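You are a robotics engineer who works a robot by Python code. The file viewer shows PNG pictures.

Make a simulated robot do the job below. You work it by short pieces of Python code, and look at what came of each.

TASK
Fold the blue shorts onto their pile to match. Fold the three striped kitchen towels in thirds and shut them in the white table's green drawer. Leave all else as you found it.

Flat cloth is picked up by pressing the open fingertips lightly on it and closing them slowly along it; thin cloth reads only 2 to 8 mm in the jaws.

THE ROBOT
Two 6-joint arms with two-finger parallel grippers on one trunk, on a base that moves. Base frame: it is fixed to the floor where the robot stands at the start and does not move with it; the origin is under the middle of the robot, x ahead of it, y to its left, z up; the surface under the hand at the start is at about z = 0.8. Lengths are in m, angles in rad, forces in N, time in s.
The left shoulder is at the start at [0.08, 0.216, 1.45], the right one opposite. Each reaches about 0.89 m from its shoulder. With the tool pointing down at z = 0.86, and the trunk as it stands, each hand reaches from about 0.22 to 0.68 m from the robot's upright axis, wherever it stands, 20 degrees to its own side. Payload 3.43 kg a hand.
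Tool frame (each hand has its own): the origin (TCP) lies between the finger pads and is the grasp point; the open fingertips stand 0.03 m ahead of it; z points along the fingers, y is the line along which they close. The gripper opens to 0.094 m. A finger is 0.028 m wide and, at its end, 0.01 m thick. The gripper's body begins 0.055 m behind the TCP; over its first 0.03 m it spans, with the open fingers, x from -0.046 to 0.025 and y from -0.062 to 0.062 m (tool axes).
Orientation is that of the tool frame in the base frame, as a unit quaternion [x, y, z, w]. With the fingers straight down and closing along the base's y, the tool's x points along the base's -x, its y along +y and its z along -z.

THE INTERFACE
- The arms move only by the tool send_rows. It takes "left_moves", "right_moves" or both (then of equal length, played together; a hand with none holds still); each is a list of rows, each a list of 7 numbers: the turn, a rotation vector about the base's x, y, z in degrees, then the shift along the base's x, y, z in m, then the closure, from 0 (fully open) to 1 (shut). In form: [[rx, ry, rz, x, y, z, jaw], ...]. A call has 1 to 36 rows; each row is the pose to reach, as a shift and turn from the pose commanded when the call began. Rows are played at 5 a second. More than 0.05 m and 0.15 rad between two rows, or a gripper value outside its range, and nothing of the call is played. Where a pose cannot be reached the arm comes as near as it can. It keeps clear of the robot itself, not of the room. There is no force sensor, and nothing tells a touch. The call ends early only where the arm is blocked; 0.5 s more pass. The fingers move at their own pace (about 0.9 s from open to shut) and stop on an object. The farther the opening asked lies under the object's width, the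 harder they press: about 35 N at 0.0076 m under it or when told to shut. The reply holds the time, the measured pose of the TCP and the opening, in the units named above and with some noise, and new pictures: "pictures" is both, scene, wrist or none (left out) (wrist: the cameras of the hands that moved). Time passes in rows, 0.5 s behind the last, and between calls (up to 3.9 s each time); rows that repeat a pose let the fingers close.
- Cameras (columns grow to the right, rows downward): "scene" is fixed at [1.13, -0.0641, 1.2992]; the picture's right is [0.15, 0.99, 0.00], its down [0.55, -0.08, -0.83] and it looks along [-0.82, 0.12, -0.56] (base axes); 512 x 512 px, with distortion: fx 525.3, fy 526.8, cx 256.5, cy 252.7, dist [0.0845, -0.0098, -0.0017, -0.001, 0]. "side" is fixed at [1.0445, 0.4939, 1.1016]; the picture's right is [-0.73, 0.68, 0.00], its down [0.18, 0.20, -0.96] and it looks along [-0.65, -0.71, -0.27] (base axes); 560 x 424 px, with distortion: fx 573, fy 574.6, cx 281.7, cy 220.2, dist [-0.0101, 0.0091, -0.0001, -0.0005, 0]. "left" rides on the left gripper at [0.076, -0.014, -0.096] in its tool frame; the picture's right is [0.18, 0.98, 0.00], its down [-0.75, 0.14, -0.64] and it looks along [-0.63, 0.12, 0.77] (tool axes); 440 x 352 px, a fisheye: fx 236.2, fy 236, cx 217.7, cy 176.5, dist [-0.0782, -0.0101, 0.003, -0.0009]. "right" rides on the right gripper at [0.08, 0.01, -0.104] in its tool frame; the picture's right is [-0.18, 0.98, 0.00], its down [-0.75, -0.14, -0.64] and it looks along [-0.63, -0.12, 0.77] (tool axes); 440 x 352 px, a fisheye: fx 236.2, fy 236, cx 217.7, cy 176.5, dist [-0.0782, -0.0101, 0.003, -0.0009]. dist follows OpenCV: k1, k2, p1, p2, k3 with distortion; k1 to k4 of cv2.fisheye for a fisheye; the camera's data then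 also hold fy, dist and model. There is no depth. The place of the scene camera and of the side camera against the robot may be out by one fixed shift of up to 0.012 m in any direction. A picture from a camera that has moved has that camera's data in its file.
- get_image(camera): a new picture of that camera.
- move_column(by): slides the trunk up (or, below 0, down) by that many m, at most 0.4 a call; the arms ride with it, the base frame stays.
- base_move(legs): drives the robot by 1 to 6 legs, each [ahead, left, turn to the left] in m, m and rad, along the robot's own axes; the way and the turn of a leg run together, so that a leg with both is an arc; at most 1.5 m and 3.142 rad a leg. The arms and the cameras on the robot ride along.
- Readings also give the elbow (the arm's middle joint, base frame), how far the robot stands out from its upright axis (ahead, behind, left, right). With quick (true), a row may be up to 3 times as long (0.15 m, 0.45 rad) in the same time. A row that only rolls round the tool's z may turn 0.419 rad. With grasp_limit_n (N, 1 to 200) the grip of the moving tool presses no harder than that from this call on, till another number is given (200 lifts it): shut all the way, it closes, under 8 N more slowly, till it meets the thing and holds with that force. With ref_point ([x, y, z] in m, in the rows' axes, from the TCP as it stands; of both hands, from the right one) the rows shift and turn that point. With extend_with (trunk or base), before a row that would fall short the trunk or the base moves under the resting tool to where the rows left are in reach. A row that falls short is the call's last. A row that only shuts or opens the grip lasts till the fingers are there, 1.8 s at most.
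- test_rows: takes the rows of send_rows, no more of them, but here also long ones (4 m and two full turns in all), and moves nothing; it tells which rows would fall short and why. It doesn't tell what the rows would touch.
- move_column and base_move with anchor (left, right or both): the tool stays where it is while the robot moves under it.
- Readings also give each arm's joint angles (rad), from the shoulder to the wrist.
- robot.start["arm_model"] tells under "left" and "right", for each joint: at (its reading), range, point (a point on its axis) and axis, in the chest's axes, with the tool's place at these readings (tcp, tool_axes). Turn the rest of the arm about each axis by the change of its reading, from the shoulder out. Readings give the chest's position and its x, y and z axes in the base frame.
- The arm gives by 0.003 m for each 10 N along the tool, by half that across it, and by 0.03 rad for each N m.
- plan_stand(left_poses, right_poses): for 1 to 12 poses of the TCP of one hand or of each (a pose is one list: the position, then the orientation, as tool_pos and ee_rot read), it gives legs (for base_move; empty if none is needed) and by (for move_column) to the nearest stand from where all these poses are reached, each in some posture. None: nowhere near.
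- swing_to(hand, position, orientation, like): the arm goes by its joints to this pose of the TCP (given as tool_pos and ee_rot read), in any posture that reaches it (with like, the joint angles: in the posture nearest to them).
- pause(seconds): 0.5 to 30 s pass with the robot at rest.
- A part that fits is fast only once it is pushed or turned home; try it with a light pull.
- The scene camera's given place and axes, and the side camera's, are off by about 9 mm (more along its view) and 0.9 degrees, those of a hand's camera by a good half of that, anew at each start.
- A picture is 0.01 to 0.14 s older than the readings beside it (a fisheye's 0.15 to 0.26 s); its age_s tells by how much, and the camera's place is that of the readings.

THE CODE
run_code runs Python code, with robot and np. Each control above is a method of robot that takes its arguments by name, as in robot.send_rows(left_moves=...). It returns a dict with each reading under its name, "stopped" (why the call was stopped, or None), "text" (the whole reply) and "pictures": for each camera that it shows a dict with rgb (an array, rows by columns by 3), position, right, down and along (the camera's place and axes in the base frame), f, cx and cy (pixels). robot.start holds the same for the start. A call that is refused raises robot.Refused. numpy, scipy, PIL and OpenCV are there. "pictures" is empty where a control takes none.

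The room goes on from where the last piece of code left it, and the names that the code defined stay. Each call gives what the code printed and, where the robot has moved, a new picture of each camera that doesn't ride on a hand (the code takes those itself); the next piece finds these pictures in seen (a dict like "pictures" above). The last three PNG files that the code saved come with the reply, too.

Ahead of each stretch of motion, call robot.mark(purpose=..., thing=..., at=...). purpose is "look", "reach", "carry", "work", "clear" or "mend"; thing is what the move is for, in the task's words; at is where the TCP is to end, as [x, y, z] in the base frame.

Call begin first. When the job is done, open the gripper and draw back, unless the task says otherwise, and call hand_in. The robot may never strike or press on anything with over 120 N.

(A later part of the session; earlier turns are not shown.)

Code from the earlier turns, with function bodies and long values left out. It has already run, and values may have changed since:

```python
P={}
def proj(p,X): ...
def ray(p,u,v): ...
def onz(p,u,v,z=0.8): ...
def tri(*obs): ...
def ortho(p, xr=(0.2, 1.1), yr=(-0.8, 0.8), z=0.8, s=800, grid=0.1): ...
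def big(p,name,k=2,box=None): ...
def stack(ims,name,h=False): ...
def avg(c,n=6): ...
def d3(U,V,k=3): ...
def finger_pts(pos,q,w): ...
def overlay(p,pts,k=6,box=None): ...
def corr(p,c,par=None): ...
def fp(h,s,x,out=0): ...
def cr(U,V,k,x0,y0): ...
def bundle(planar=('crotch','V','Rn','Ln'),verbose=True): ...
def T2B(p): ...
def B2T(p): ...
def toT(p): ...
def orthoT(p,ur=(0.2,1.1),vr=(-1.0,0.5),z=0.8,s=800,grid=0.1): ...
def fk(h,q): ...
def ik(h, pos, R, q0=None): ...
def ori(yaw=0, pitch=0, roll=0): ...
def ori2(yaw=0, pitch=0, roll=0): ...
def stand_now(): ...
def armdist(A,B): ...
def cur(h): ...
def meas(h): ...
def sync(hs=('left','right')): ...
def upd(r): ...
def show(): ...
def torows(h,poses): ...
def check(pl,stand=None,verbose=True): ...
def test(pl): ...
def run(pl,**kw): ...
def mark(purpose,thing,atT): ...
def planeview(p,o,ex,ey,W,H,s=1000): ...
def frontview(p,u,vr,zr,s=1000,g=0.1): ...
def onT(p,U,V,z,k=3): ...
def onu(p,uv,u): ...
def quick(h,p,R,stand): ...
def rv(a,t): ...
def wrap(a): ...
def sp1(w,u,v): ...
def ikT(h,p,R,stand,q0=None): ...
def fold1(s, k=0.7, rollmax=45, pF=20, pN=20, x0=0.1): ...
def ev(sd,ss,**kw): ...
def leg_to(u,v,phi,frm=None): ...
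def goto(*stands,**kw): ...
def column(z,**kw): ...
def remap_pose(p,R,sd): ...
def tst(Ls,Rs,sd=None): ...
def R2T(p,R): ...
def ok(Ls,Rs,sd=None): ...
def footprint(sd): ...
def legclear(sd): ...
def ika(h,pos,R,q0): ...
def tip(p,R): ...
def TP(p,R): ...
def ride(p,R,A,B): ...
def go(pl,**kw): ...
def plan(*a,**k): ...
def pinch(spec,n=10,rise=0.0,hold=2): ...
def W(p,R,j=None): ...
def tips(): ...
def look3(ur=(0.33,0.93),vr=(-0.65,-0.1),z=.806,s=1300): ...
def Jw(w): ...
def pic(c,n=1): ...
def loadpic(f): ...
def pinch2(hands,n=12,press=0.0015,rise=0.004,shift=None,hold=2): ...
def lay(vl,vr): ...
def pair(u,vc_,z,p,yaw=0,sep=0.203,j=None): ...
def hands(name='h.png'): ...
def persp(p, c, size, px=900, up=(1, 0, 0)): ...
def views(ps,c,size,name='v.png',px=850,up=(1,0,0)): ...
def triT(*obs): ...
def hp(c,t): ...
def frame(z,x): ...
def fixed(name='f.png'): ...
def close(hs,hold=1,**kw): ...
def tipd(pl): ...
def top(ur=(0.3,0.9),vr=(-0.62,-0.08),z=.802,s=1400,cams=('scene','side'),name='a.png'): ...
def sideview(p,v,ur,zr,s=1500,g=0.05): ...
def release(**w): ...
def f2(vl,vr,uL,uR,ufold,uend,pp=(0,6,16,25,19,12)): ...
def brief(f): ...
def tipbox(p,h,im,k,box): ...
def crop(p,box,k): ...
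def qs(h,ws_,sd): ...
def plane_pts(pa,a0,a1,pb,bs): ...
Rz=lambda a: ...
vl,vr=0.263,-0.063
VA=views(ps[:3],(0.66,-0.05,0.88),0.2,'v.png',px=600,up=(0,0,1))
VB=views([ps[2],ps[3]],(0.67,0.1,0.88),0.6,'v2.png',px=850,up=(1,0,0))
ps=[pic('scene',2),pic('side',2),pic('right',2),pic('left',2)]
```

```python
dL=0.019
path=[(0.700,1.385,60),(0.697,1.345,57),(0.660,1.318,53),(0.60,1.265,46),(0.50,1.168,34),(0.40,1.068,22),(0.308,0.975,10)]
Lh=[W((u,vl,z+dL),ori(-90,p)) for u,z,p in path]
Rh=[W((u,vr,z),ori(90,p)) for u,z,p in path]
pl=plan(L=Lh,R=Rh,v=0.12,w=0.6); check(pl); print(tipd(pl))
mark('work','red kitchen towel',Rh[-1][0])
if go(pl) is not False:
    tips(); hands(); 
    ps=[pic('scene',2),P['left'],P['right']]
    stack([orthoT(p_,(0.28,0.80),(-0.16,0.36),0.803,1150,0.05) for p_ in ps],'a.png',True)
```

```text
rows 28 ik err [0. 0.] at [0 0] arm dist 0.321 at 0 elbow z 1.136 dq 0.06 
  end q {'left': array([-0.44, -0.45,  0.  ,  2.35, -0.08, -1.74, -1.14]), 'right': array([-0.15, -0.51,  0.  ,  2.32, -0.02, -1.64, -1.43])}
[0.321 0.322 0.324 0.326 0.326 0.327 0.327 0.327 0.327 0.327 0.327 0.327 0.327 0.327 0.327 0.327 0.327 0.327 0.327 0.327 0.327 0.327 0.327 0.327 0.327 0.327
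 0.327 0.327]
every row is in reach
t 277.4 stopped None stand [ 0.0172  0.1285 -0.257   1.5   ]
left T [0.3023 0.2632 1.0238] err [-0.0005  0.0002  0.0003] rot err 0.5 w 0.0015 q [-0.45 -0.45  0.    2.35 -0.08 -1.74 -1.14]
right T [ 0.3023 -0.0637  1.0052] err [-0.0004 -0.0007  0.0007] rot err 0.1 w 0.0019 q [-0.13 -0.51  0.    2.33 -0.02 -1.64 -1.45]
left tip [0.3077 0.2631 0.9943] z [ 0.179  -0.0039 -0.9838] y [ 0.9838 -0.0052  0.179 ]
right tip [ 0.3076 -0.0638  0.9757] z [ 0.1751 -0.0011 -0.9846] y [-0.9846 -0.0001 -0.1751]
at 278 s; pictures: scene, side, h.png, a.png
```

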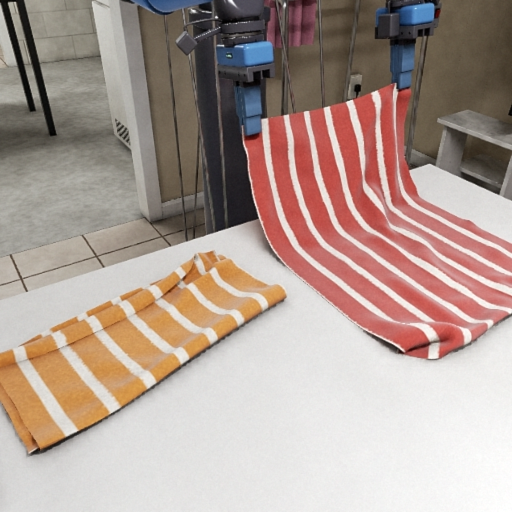

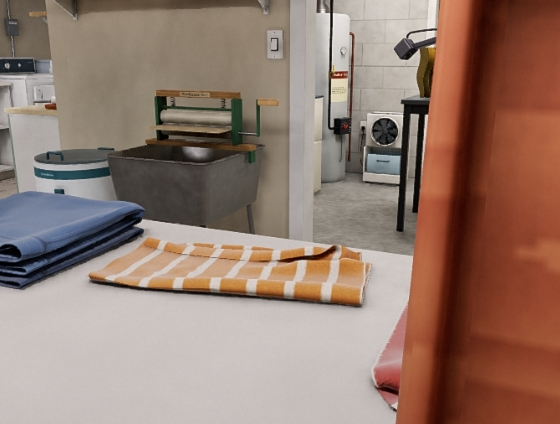

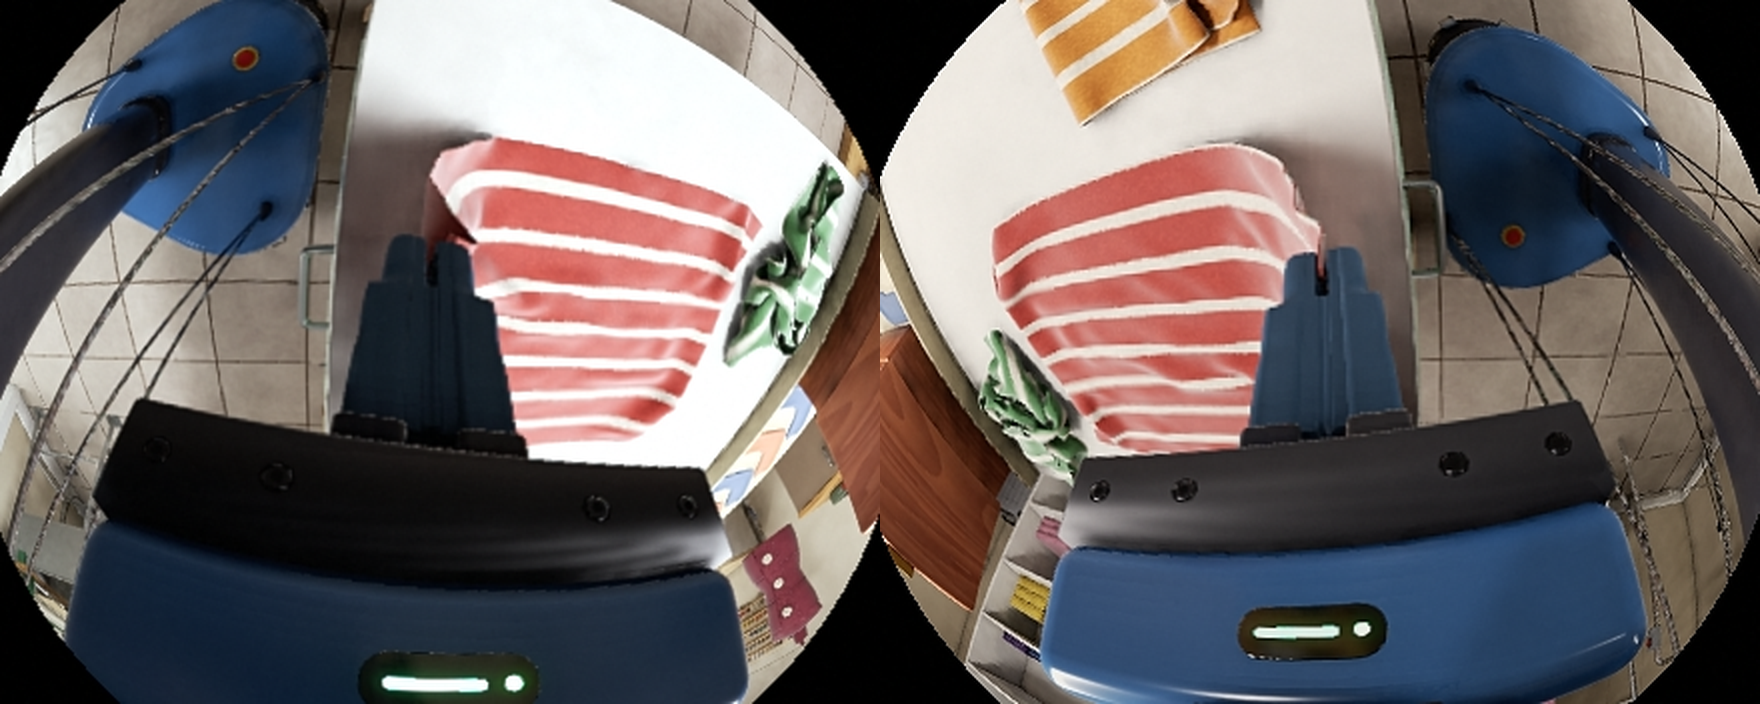

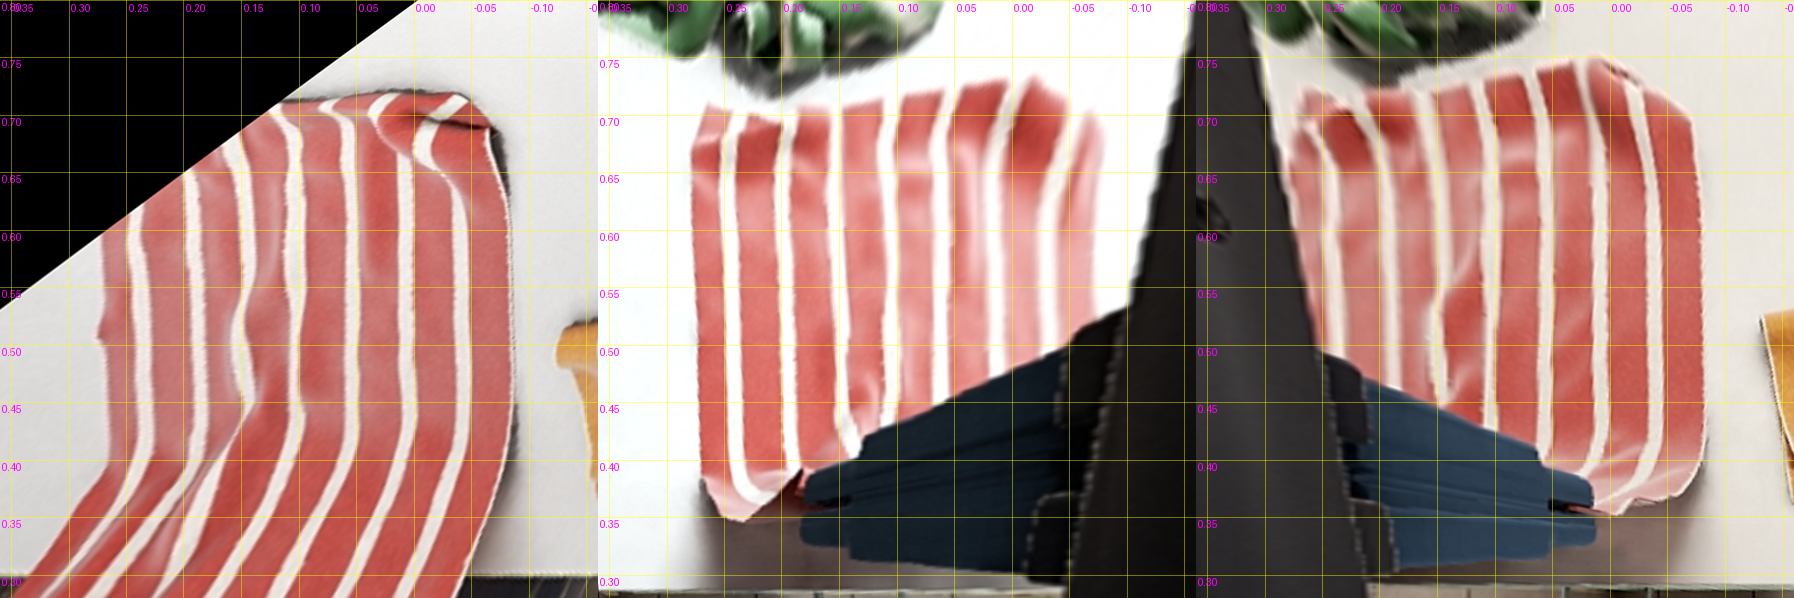

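```python
ps=[pic('scene',5),pic('side',4),pic('right',4),pic('left',4)]
VA=views(ps[:3],(0.69,-0.02,0.81),0.18,'v.png',px=620,up=(0,0,1))
VB=views([ps[2],ps[3]],(0.69,0.12,0.81),0.40,'v2.png',px=850,up=(0,0,1))
big(ps[0],'b.png',4,(230,60,512,380))
```

```text
at 278 s; pictures: v.png, v2.png, b.png
```

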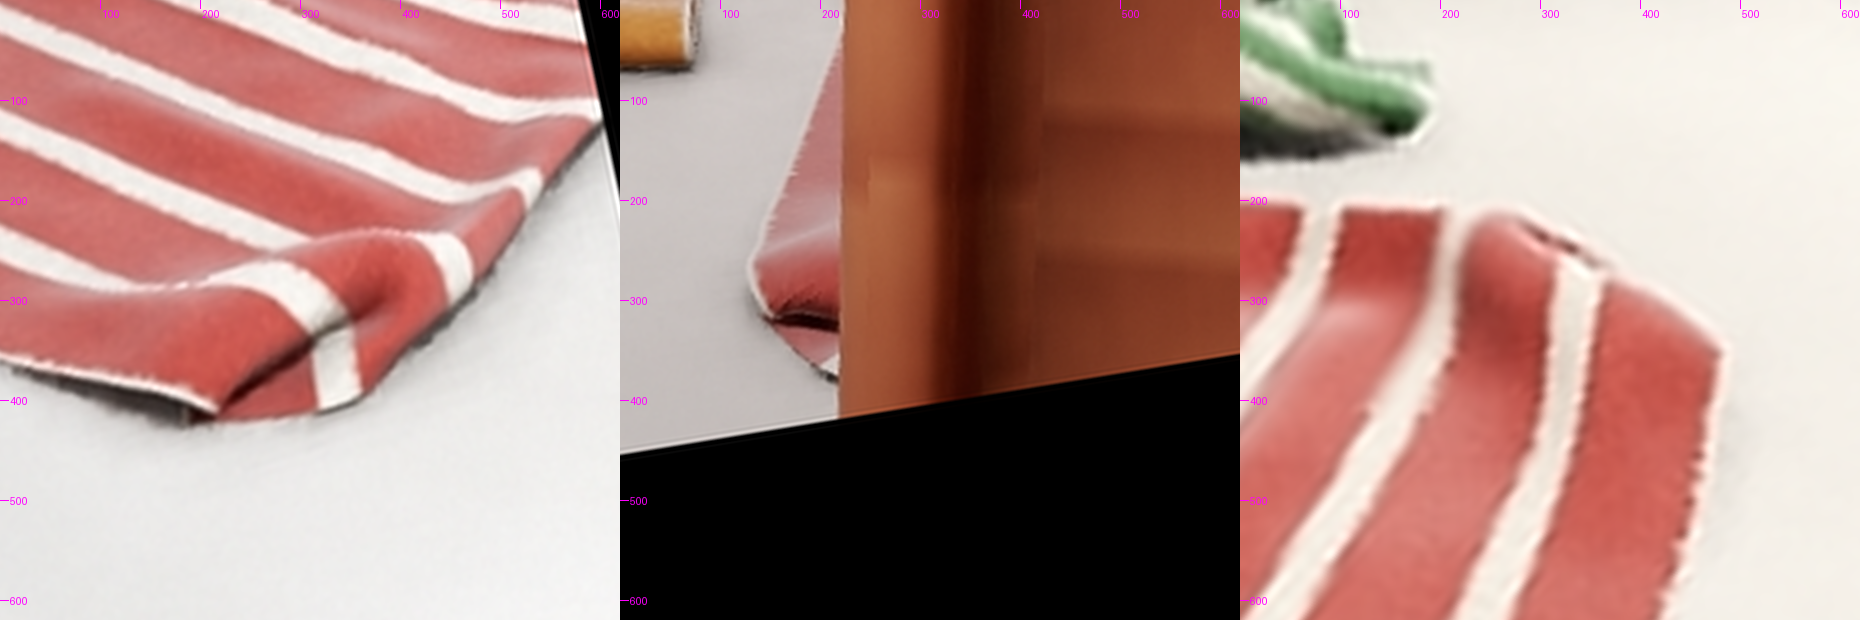

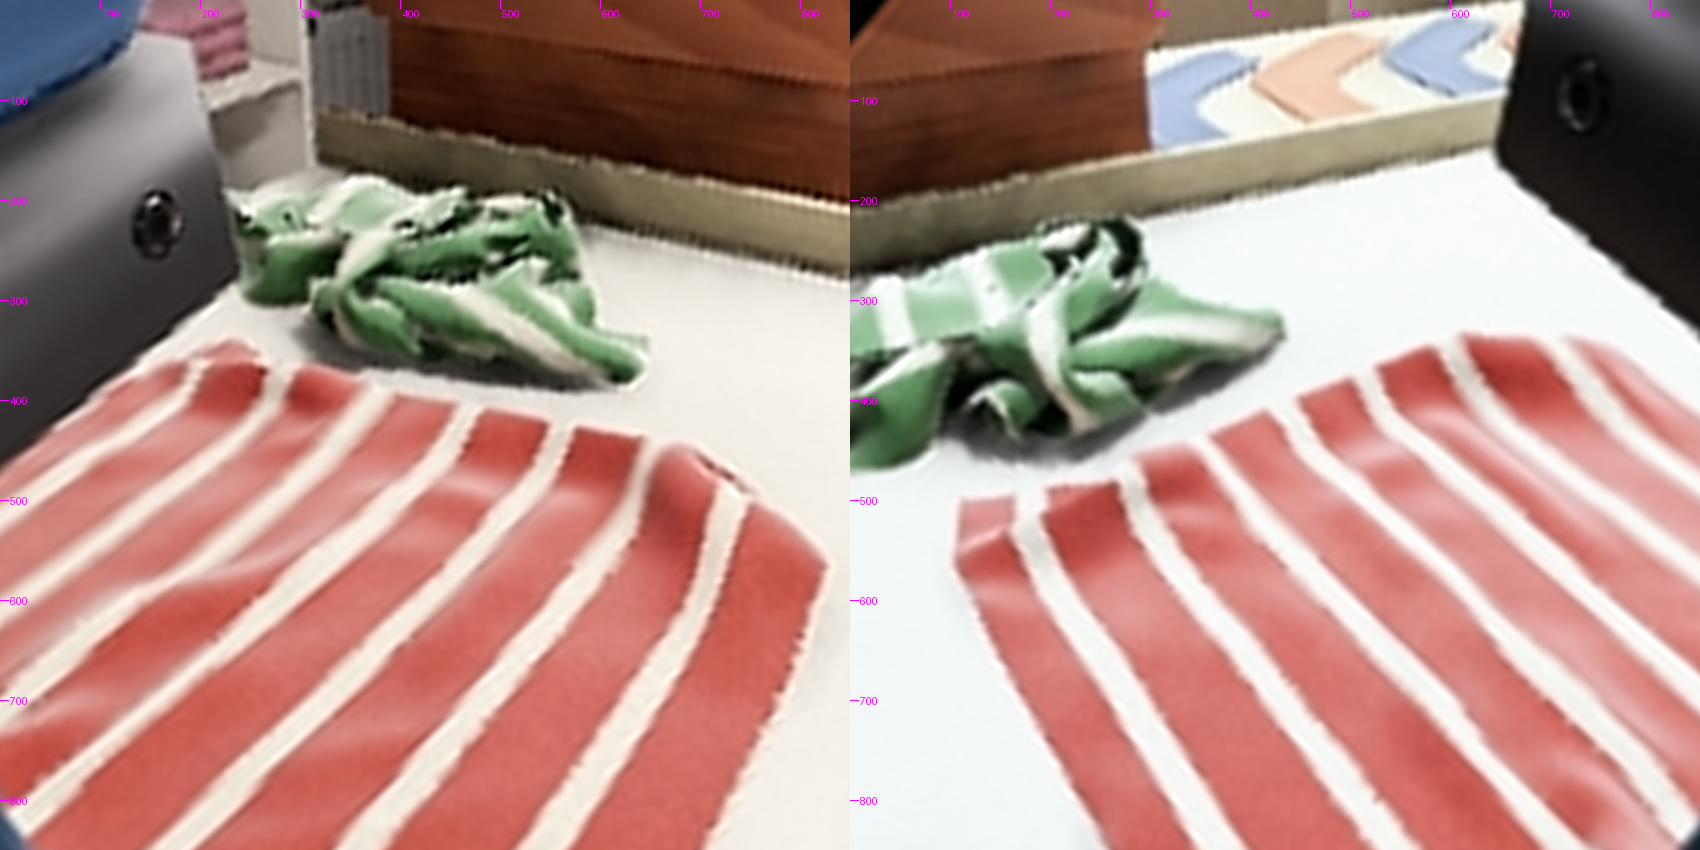

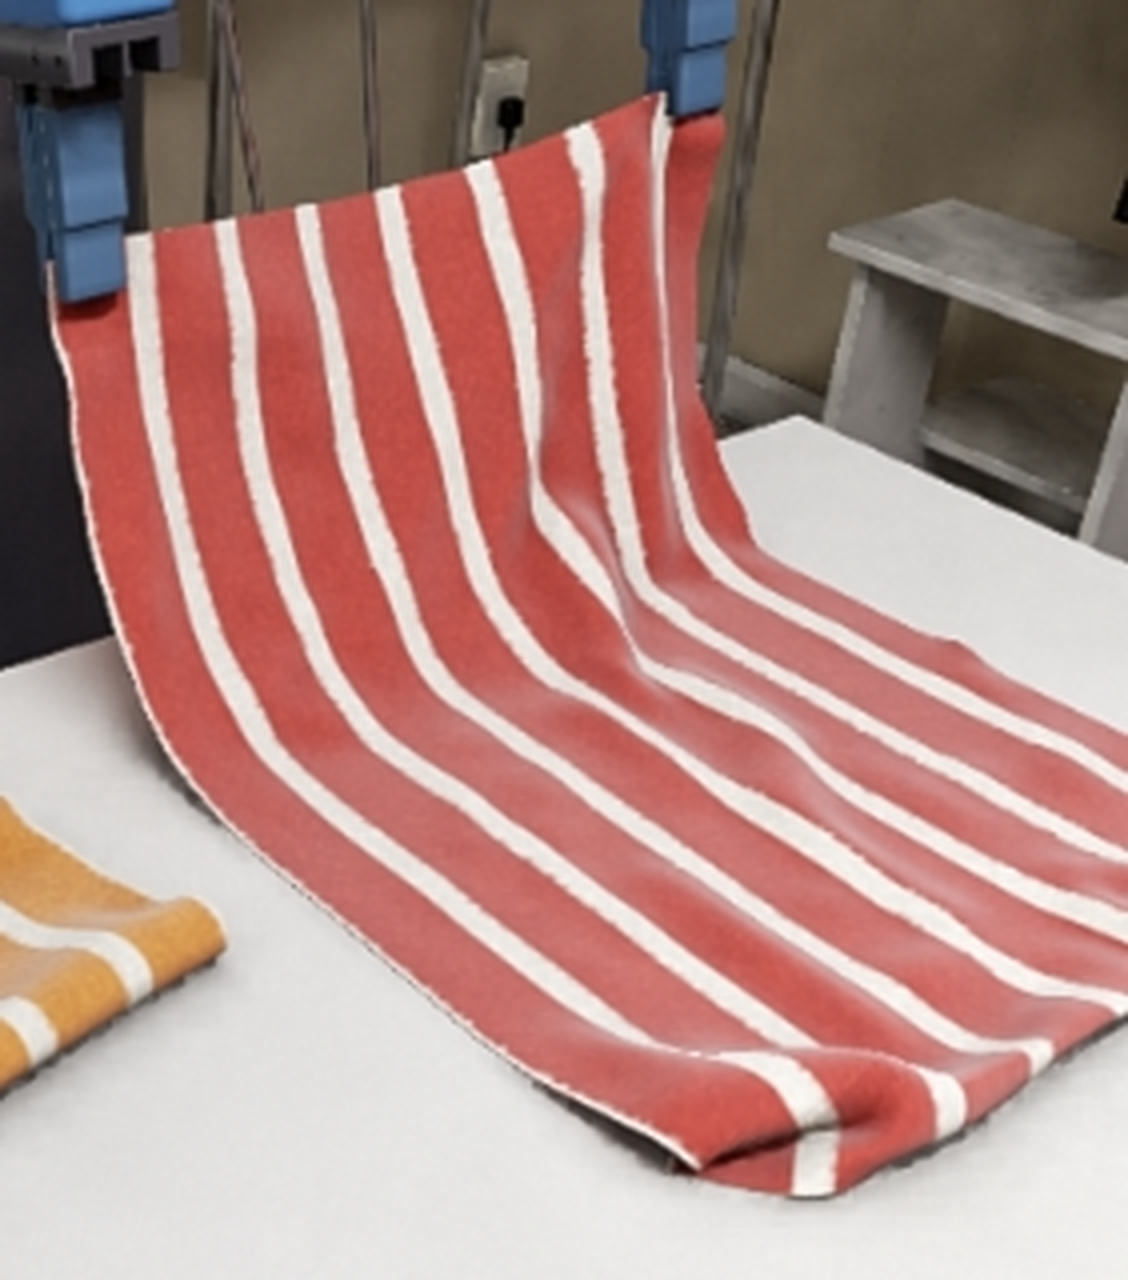

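```python
stack([sideview(ps[0],0.054,(0.27,0.78),(0.77,1.02),2400),sideview(ps[0],-0.04,(0.27,0.78),(0.77,1.02),2400)],'a.png')
```

```text
at 278 s; pictures: a.png
```

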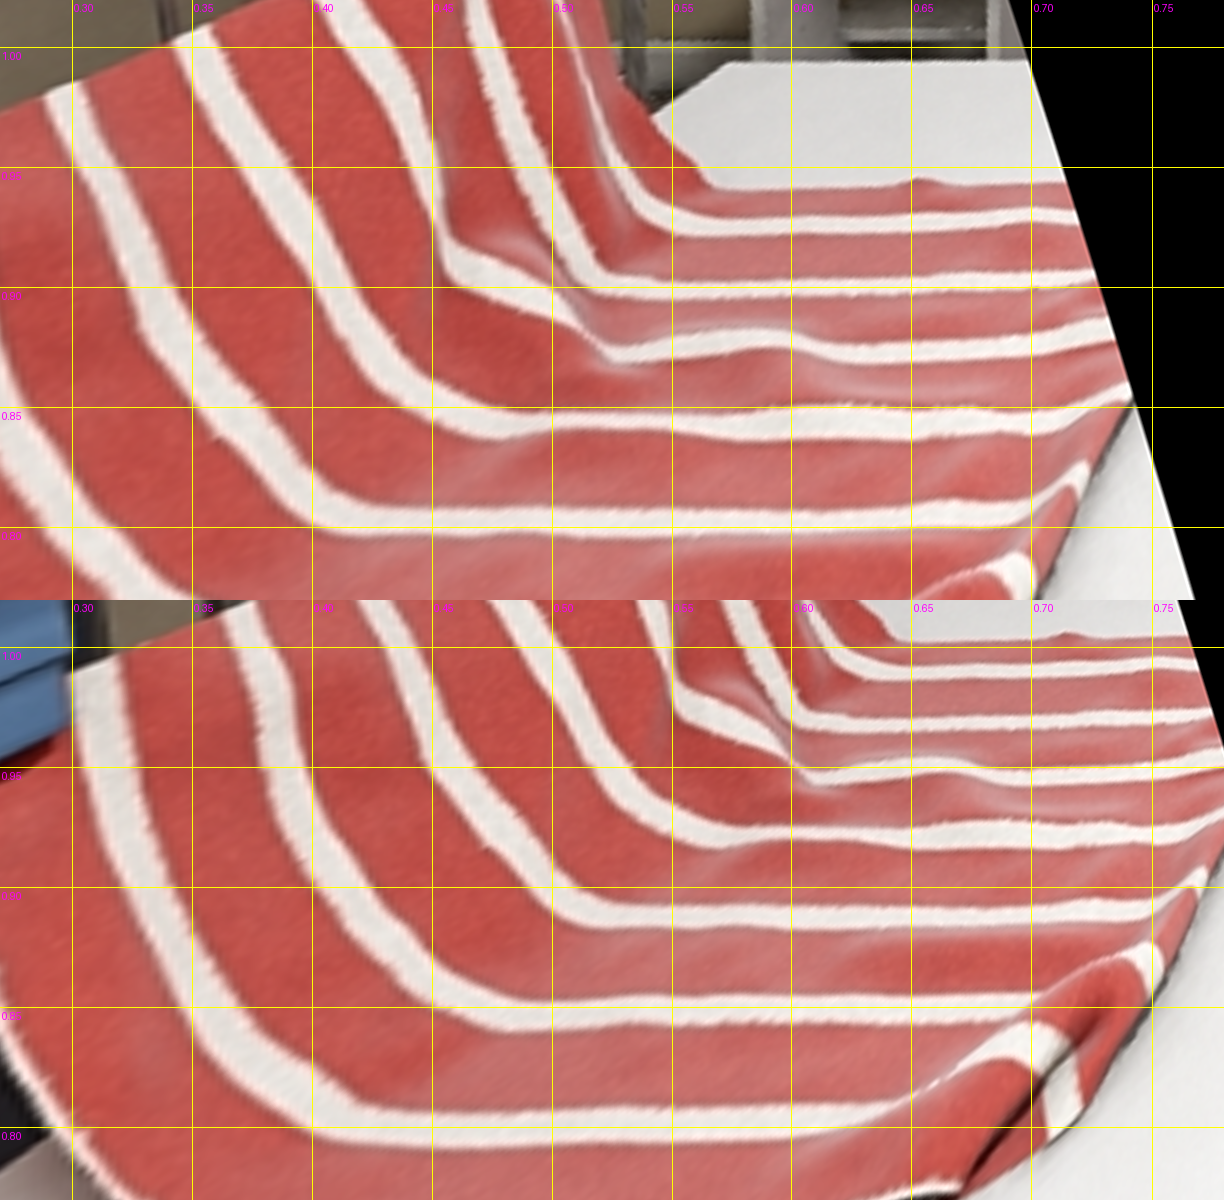

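```python
vl,vr=0.260,-0.066
Lh=[W((0.372,vl,0.970),ori(-90,10)),W((0.467,vl,0.893),ori(-90,4)),W((0.558,vl,0.811),ori(-90,-4))]
Rh=[W((0.368,vr,0.953),ori(90,10)),W((0.457,vr,0.883),ori(90,3)),W((0.542,vr,0.811),ori(90,-7))]
pl=plan(L=Lh,R=Rh,v=0.11,w=0.6); check(pl); print(tipd(pl))
mark('work','red kitchen towel',Rh[-1][0])
if go(pl) is not False:
    tips(); hands(); 
    ps=[pic('scene',2),P['left'],P['right']]
    stack([orthoT(p_,(0.28,0.80),(-0.16,0.36),0.805,1150,0.05) for p_ in ps],'a.png',True)
```

```text
rows 18 ik err [0. 0.] at [0 0] arm dist 0.326 at 0 elbow z 1.136 dq 0.17 
  end q {'left': array([-0.17,  0.49,  0.  ,  0.7 ,  0.01, -1.26, -1.4 ]), 'right': array([-0.05,  0.45,  0.  ,  0.76,  0.01, -1.34, -1.53])}
[0.327 0.327 0.327 0.326 0.326 0.326 0.326 0.326 0.326 0.326 0.326 0.326 0.326 0.326 0.326 0.326 0.326 0.326]
every row is in reach
t 281.4 stopped None stand [ 0.0172  0.1285 -0.3716  1.5001]
left T [0.5588 0.2599 0.8418] err [-0.0013 -0.0001  0.0009] rot err 0.5 w 0.0015 q [-0.18  0.47  0.    0.73  0.01 -1.26 -1.4 ]
right T [ 0.5452 -0.066   0.8428] err [-0.0005  0.      0.002 ] rot err 0.2 w 0.0019 q [-0.05  0.44  0.    0.78  0.   -1.35 -1.53]
left tip [0.557  0.26   0.8119] z [-0.0615  0.0025 -0.9981] y [ 0.9981 -0.0027 -0.0615]
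right tip [ 0.5416 -0.066   0.813 ] z [-0.1185 -0.0018 -0.9929] y [-0.9929  0.0007  0.1185]
at 282 s; pictures: scene, side, h.png, a.png
```

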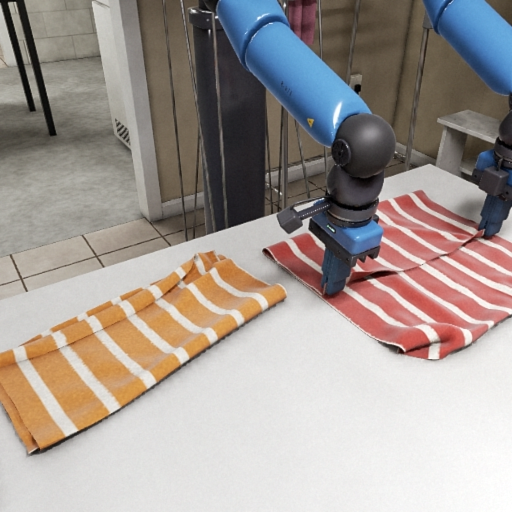

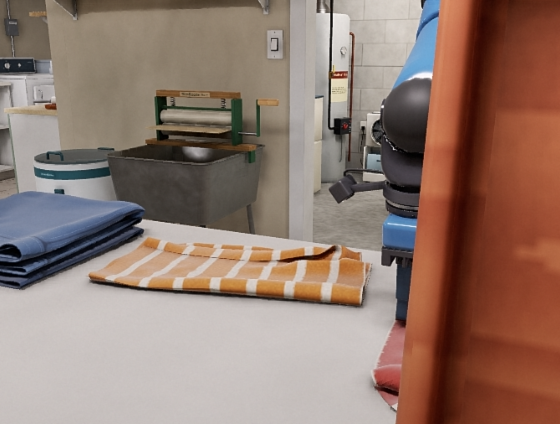

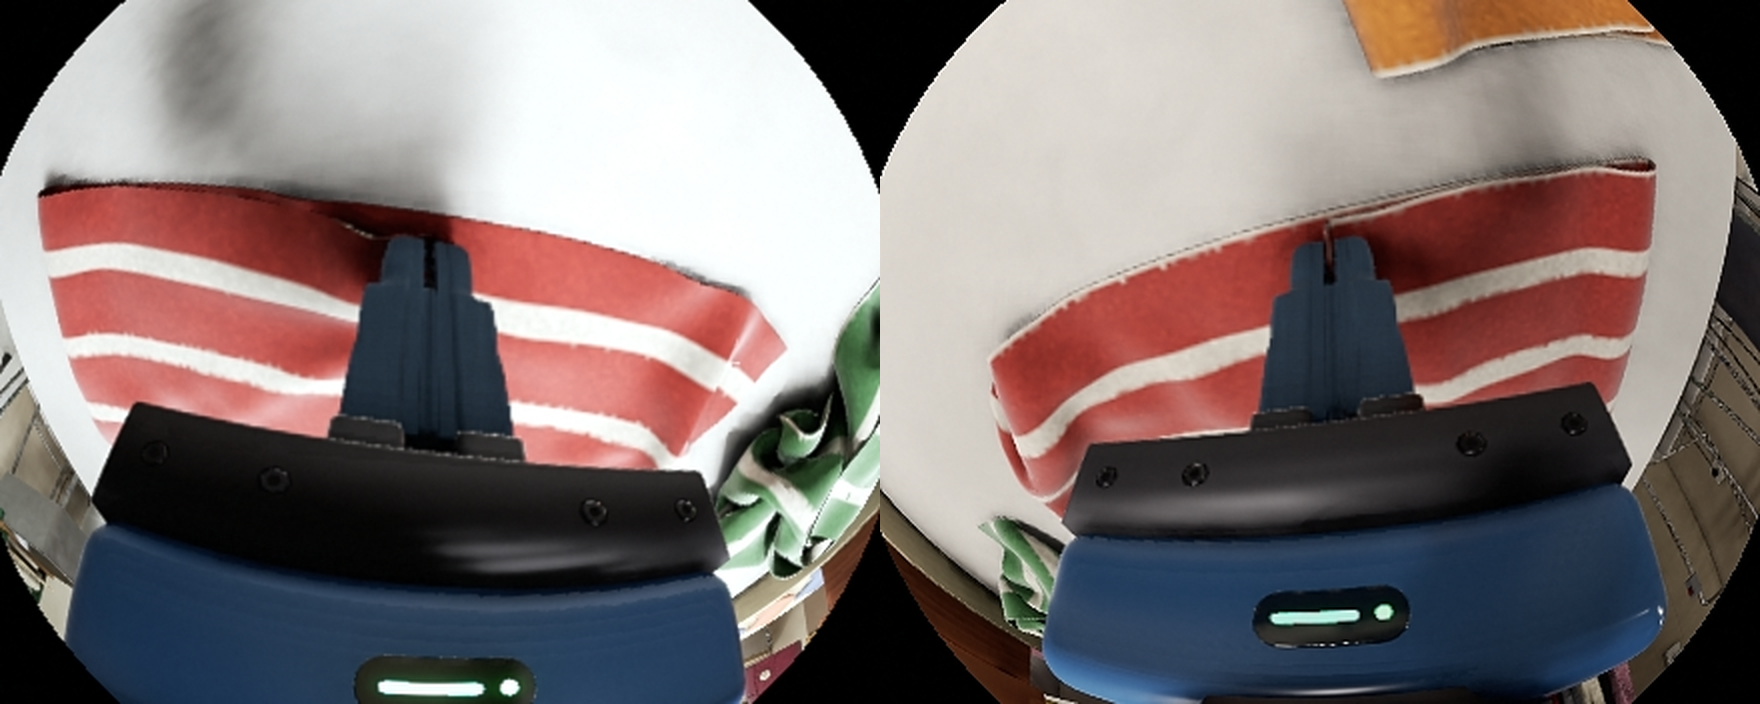

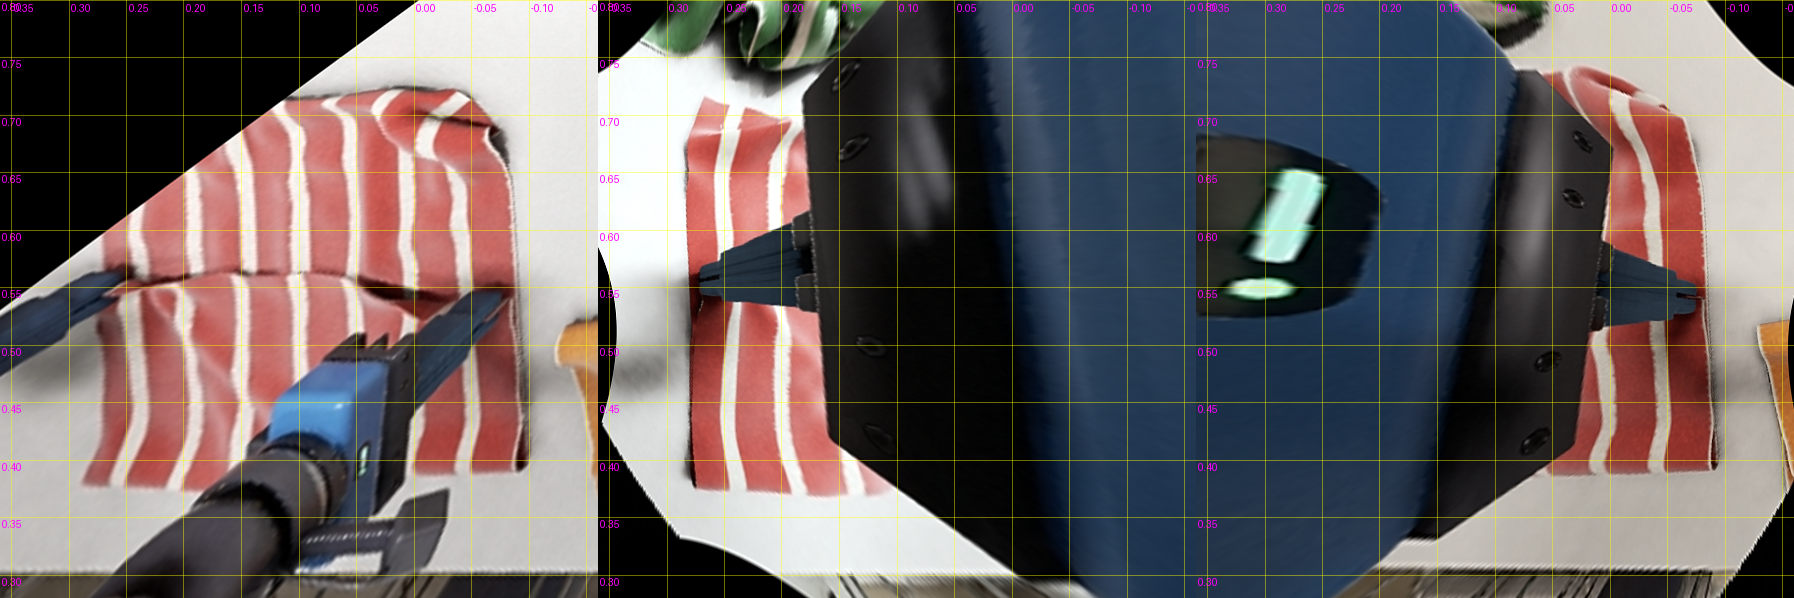

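```python
mark('clear','red kitchen towel',(0.67,0.245,0.91))
release(left=0.030,right=0.040)
Lh=[W((0.563,0.260,0.830),ori(-90,-1)),W((0.60,0.255,0.868),ori(-90,8)),W((0.675,0.250,0.882),ori(-90,14),Jw(0.03))]
Rh=[W((0.553,-0.066,0.832),ori(90,-2)),W((0.60,-0.055,0.868),ori(90,8)),W((0.685,-0.04,0.882),ori(90,15),Jw(0.03))]
pl=plan(L=Lh,R=Rh,v=0.12,w=0.6); check(pl)
if go(pl) is not False:
    mark('reach','red kitchen towel',(0.69,0.25,0.91))
    column(1.29,anchor='both')
    tips(); hands(); 
    ps=[pic('scene',3),pic('left',3),pic('right',3)]
    VL=views([ps[1],ps[2]],(0.695,0.24,0.81),0.14,'v.png',px=700,up=(0,0,1))
    VR=views([ps[0],ps[2],ps[1]],(0.70,-0.03,0.81),0.14,'v2.png',px=620,up=(0,0,1))
```

```text
t 282.3 stopped None stand [ 0.0172  0.1285 -0.257   1.4999]
left T [0.5595 0.2599 0.8412] err [-0.0006 -0.0001  0.0003] rot err 0.3 w 0.0296 q [-0.17  0.48  0.    0.72  0.01 -1.26 -1.4 ]
right T [ 0.5452 -0.0669  0.8414] err [-0.0004 -0.0009  0.0006] rot err 0.3 w 0.0399 q [-0.04  0.44  0.    0.78  0.   -1.34 -1.53]
rows 10 ik err [0. 0.] at [0 0] arm dist 0.290 at 9 elbow z 1.175 dq 0.10 
  end q {'left': array([-0.17,  0.57,  0.  ,  0.78, -0.05, -1.11, -1.38]), 'right': array([-0.09,  0.58,  0.  ,  0.76, -0.03, -1.08, -1.47])}
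every row is in reach
t 284.9 stopped None stand [ 0.0172  0.1285 -0.3716  1.5   ]
left T [0.6675 0.2499 0.9113] err [-0.0002 -0.0001  0.0002] rot err 0.3 w 0.0296 q [-0.18  0.57  0.    0.79 -0.05 -1.11 -1.37]
right T [ 0.6772 -0.0405  0.9117] err [ 0.     -0.0005  0.0007] rot err 0.1 w 0.03 q [-0.09  0.58  0.    0.76 -0.03 -1.09 -1.48]
t 288.5 stopped None stand [ 0.0172  0.1285 -0.257   1.2904]
left T [0.6681 0.2495 0.9119] err [0. 0. 0.] rot err 0.0 w 0.0296 q [-0.18  0.57  0.    1.45 -0.05 -1.78 -1.41]
right T [ 0.6773 -0.0405  0.9119] err [0. 0. 0.] rot err 0.0 w 0.03 q [-0.09  0.58  0.    1.44 -0.02 -1.76 -1.49]
left tip [0.6755 0.2495 0.8828] z [ 0.2451 -0.0002 -0.9695] y [ 0.9695 -0.0039  0.2451]
right tip [ 0.6851 -0.0405  0.8829] z [ 0.2574 -0.0008 -0.9663] y [-0.9663 -0.0007 -0.2574]
at 288 s; pictures: scene, side, h.png, v.png, v2.png
```

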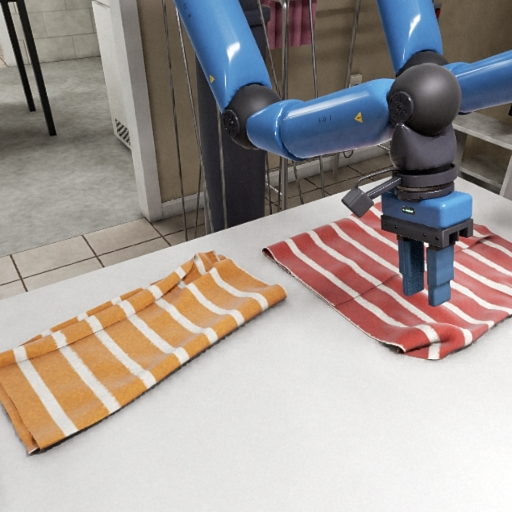

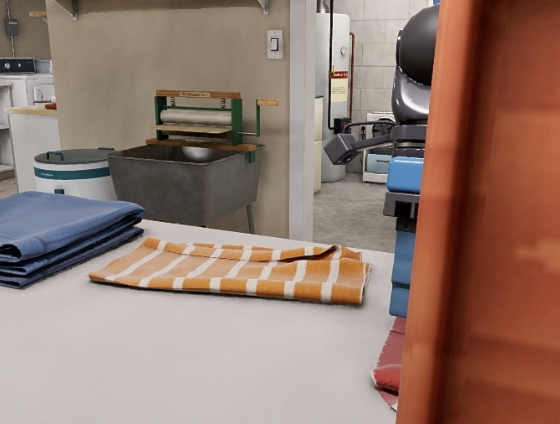

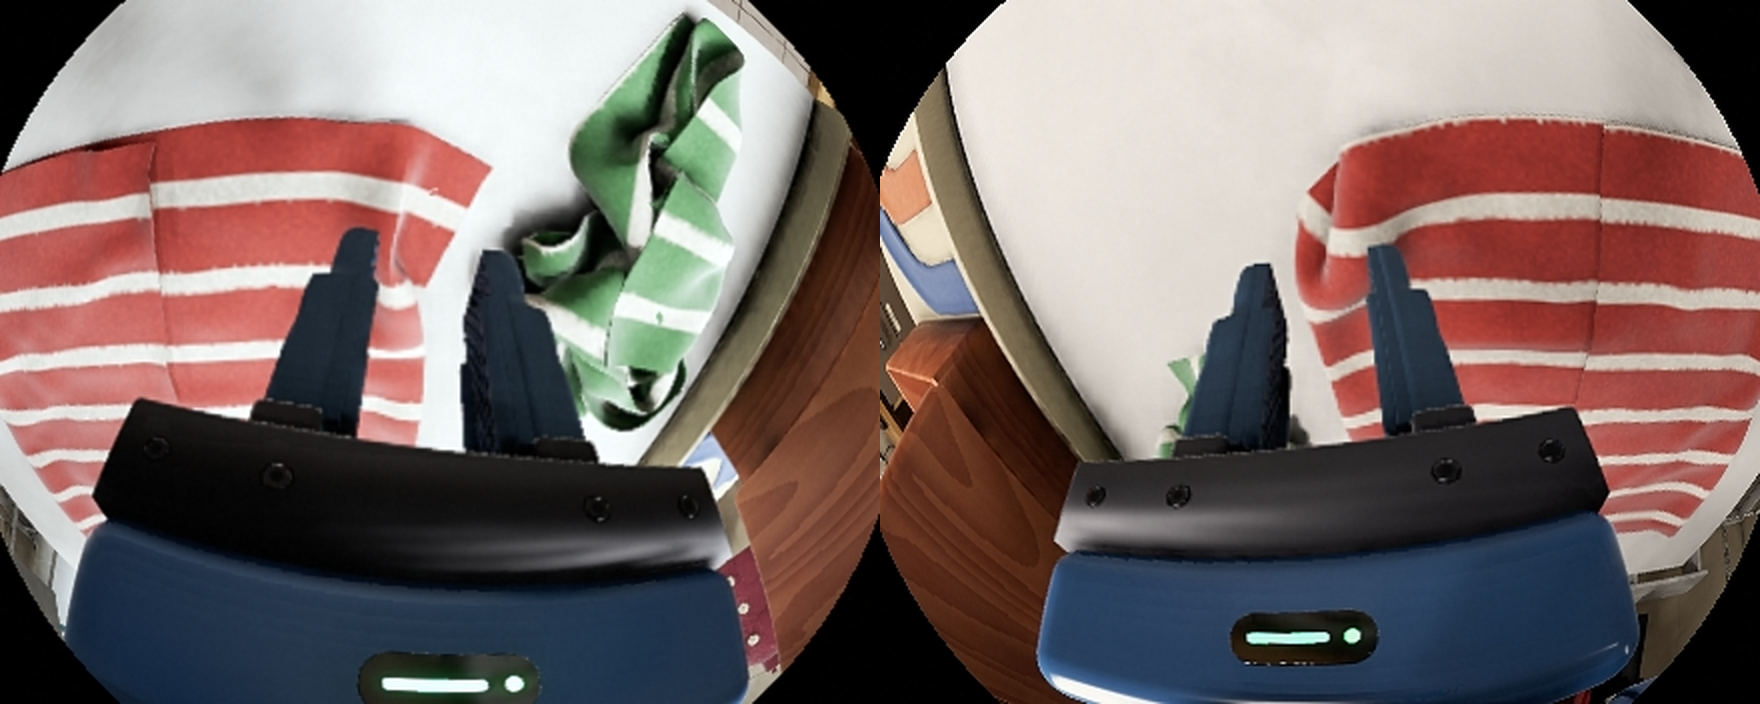

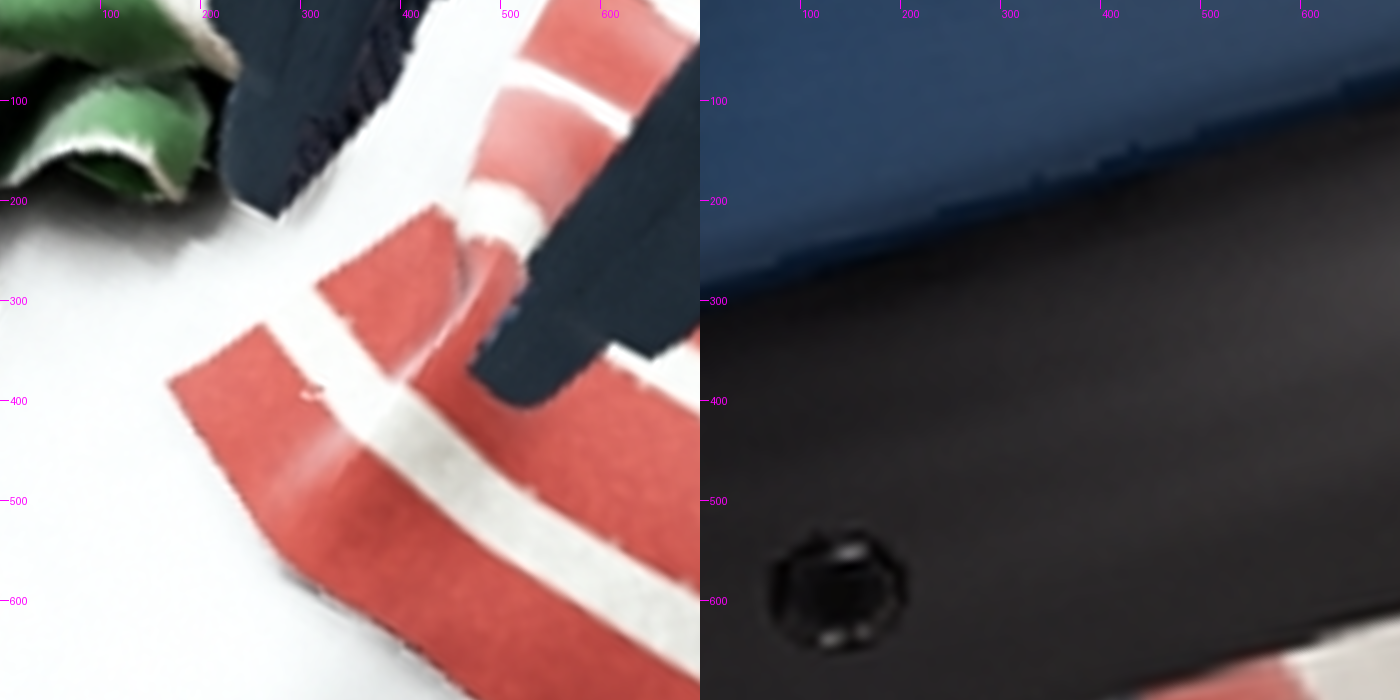

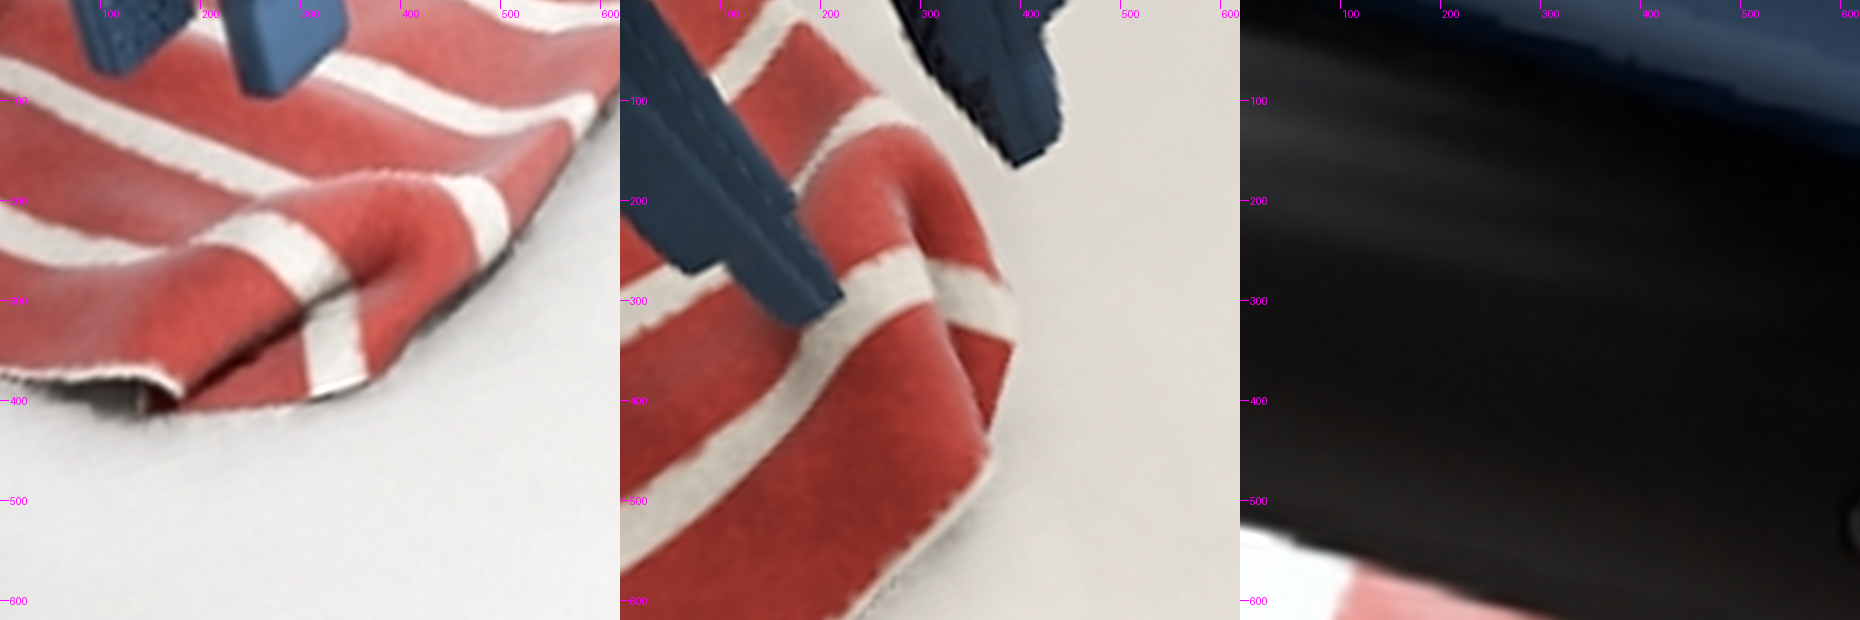

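```python
print('s7 outer',triT((VR[0],308,397),(VR[1],393,343)))
print('s7 inner',triT((VR[0],367,378),(VR[1],385,285)))
print('pleat end',triT((VR[0],182,400),(VR[1],372,455)))
print('pleat at stripe',triT((VR[0],300,305),(VR[1],318,300)))
stack([orthoT(ps[1],(0.62,0.78),(0.16,0.32),0.802,4500,0.01),orthoT(ps[2],(0.62,0.78),(-0.11,0.05),0.802,4500,0.01)],'a.png',True)
```

```text
s7 outer (array([ 0.7121, -0.0464,  0.8033]), [0.0016, 0.0016])
s7 inner (array([ 0.7195, -0.0334,  0.8033]), [0.0019, 0.0019])
pleat end (array([ 0.6915, -0.0662,  0.8065]), [0.0011, 0.0011])
pleat at stripe (array([ 0.7006, -0.0328,  0.8149]), [0.0014, 0.0014])
at 288 s; pictures: a.png
```

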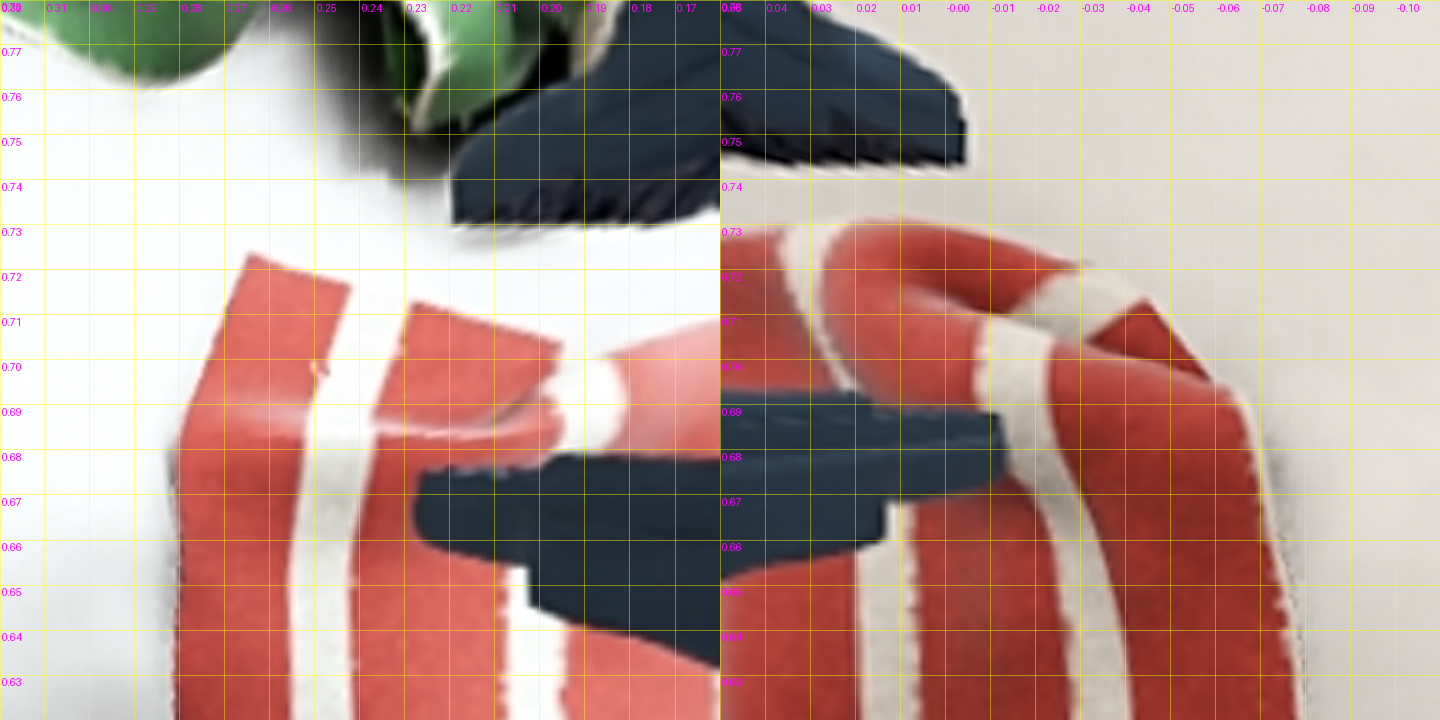

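```python
def Wf(pf,R_,w,side,j=None):
    # waypoint that puts the middle of one fingertip (side=+1/-1 along tool y) at pf
    return W(np.array(pf)-R_.apply([0,side*(w/2+0.005),0]),R_,Jw(w) if j is None else j)
mark('reach','red kitchen towel',(0.708,0.253,0.832))
w_=0.028
Lh=[W((0.706,0.252,0.835),ori(-107,2),Jw(w_)),W((0.7075,0.253,0.8025),ori(-107,0),Jw(w_))]
Ra_=ori2(65,0,0)
R1_=Rz(-25)*ori(90,5); R2_=ori(92,9)
print(R1_.apply([0,1,0]),R1_.apply([0,0,1]))
Rh=[Wf((0.714,-0.037,0.835),R1_,w_,1),Wf((0.711,-0.036,0.8012),R1_,w_,1)]
pl=plan(L=Lh,R=Rh,v=0.08); check(pl)
R3=[Wf((0.742,-0.036,0.8012),R2_,w_,1)]
print(tst(Lh+Lh[-1:],Rh+R3))
if go(pl) is not False:
    tips(); hands()
```

```text
[-0.9029  0.421  -0.0872] [ 0.079  -0.0368 -0.9962]
rows 10 ik err [0. 0.] at [0 0] arm dist 0.288 at 9 elbow z 1.007 dq 0.14 
  end q {'left': array([-0.14,  0.87,  0.  ,  0.67,  0.  , -1.54, -1.72]), 'right': array([-0.09,  0.86,  0.  ,  0.68, -0.04, -1.46, -1.05])}
every row is in reach
every row is in reach
t 291.6 stopped None stand [ 0.0172  0.1285 -0.3716  1.2905]
left T [0.7058 0.2533 0.8325] err [-0.0017  0.0003  0.    ] rot err 0.2 w 0.0266 q [-0.14  0.86  0.    0.69  0.   -1.55 -1.71]
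right T [ 0.7253 -0.0425  0.8344] err [-0.0005  0.0004  0.0017] rot err 0.2 w 0.0277 q [-0.09  0.86  0.    0.69 -0.04 -1.47 -1.05]
left tip [0.7058 0.2533 0.8025] z [ 0.  0. -1.] y [ 0.9571 -0.2897  0.    ]
right tip [ 0.7277 -0.0436  0.8045] z [ 0.0826 -0.0368 -0.9959] y [-0.9023  0.4214 -0.0904]
at 292 s; pictures: scene, side, h.png
```

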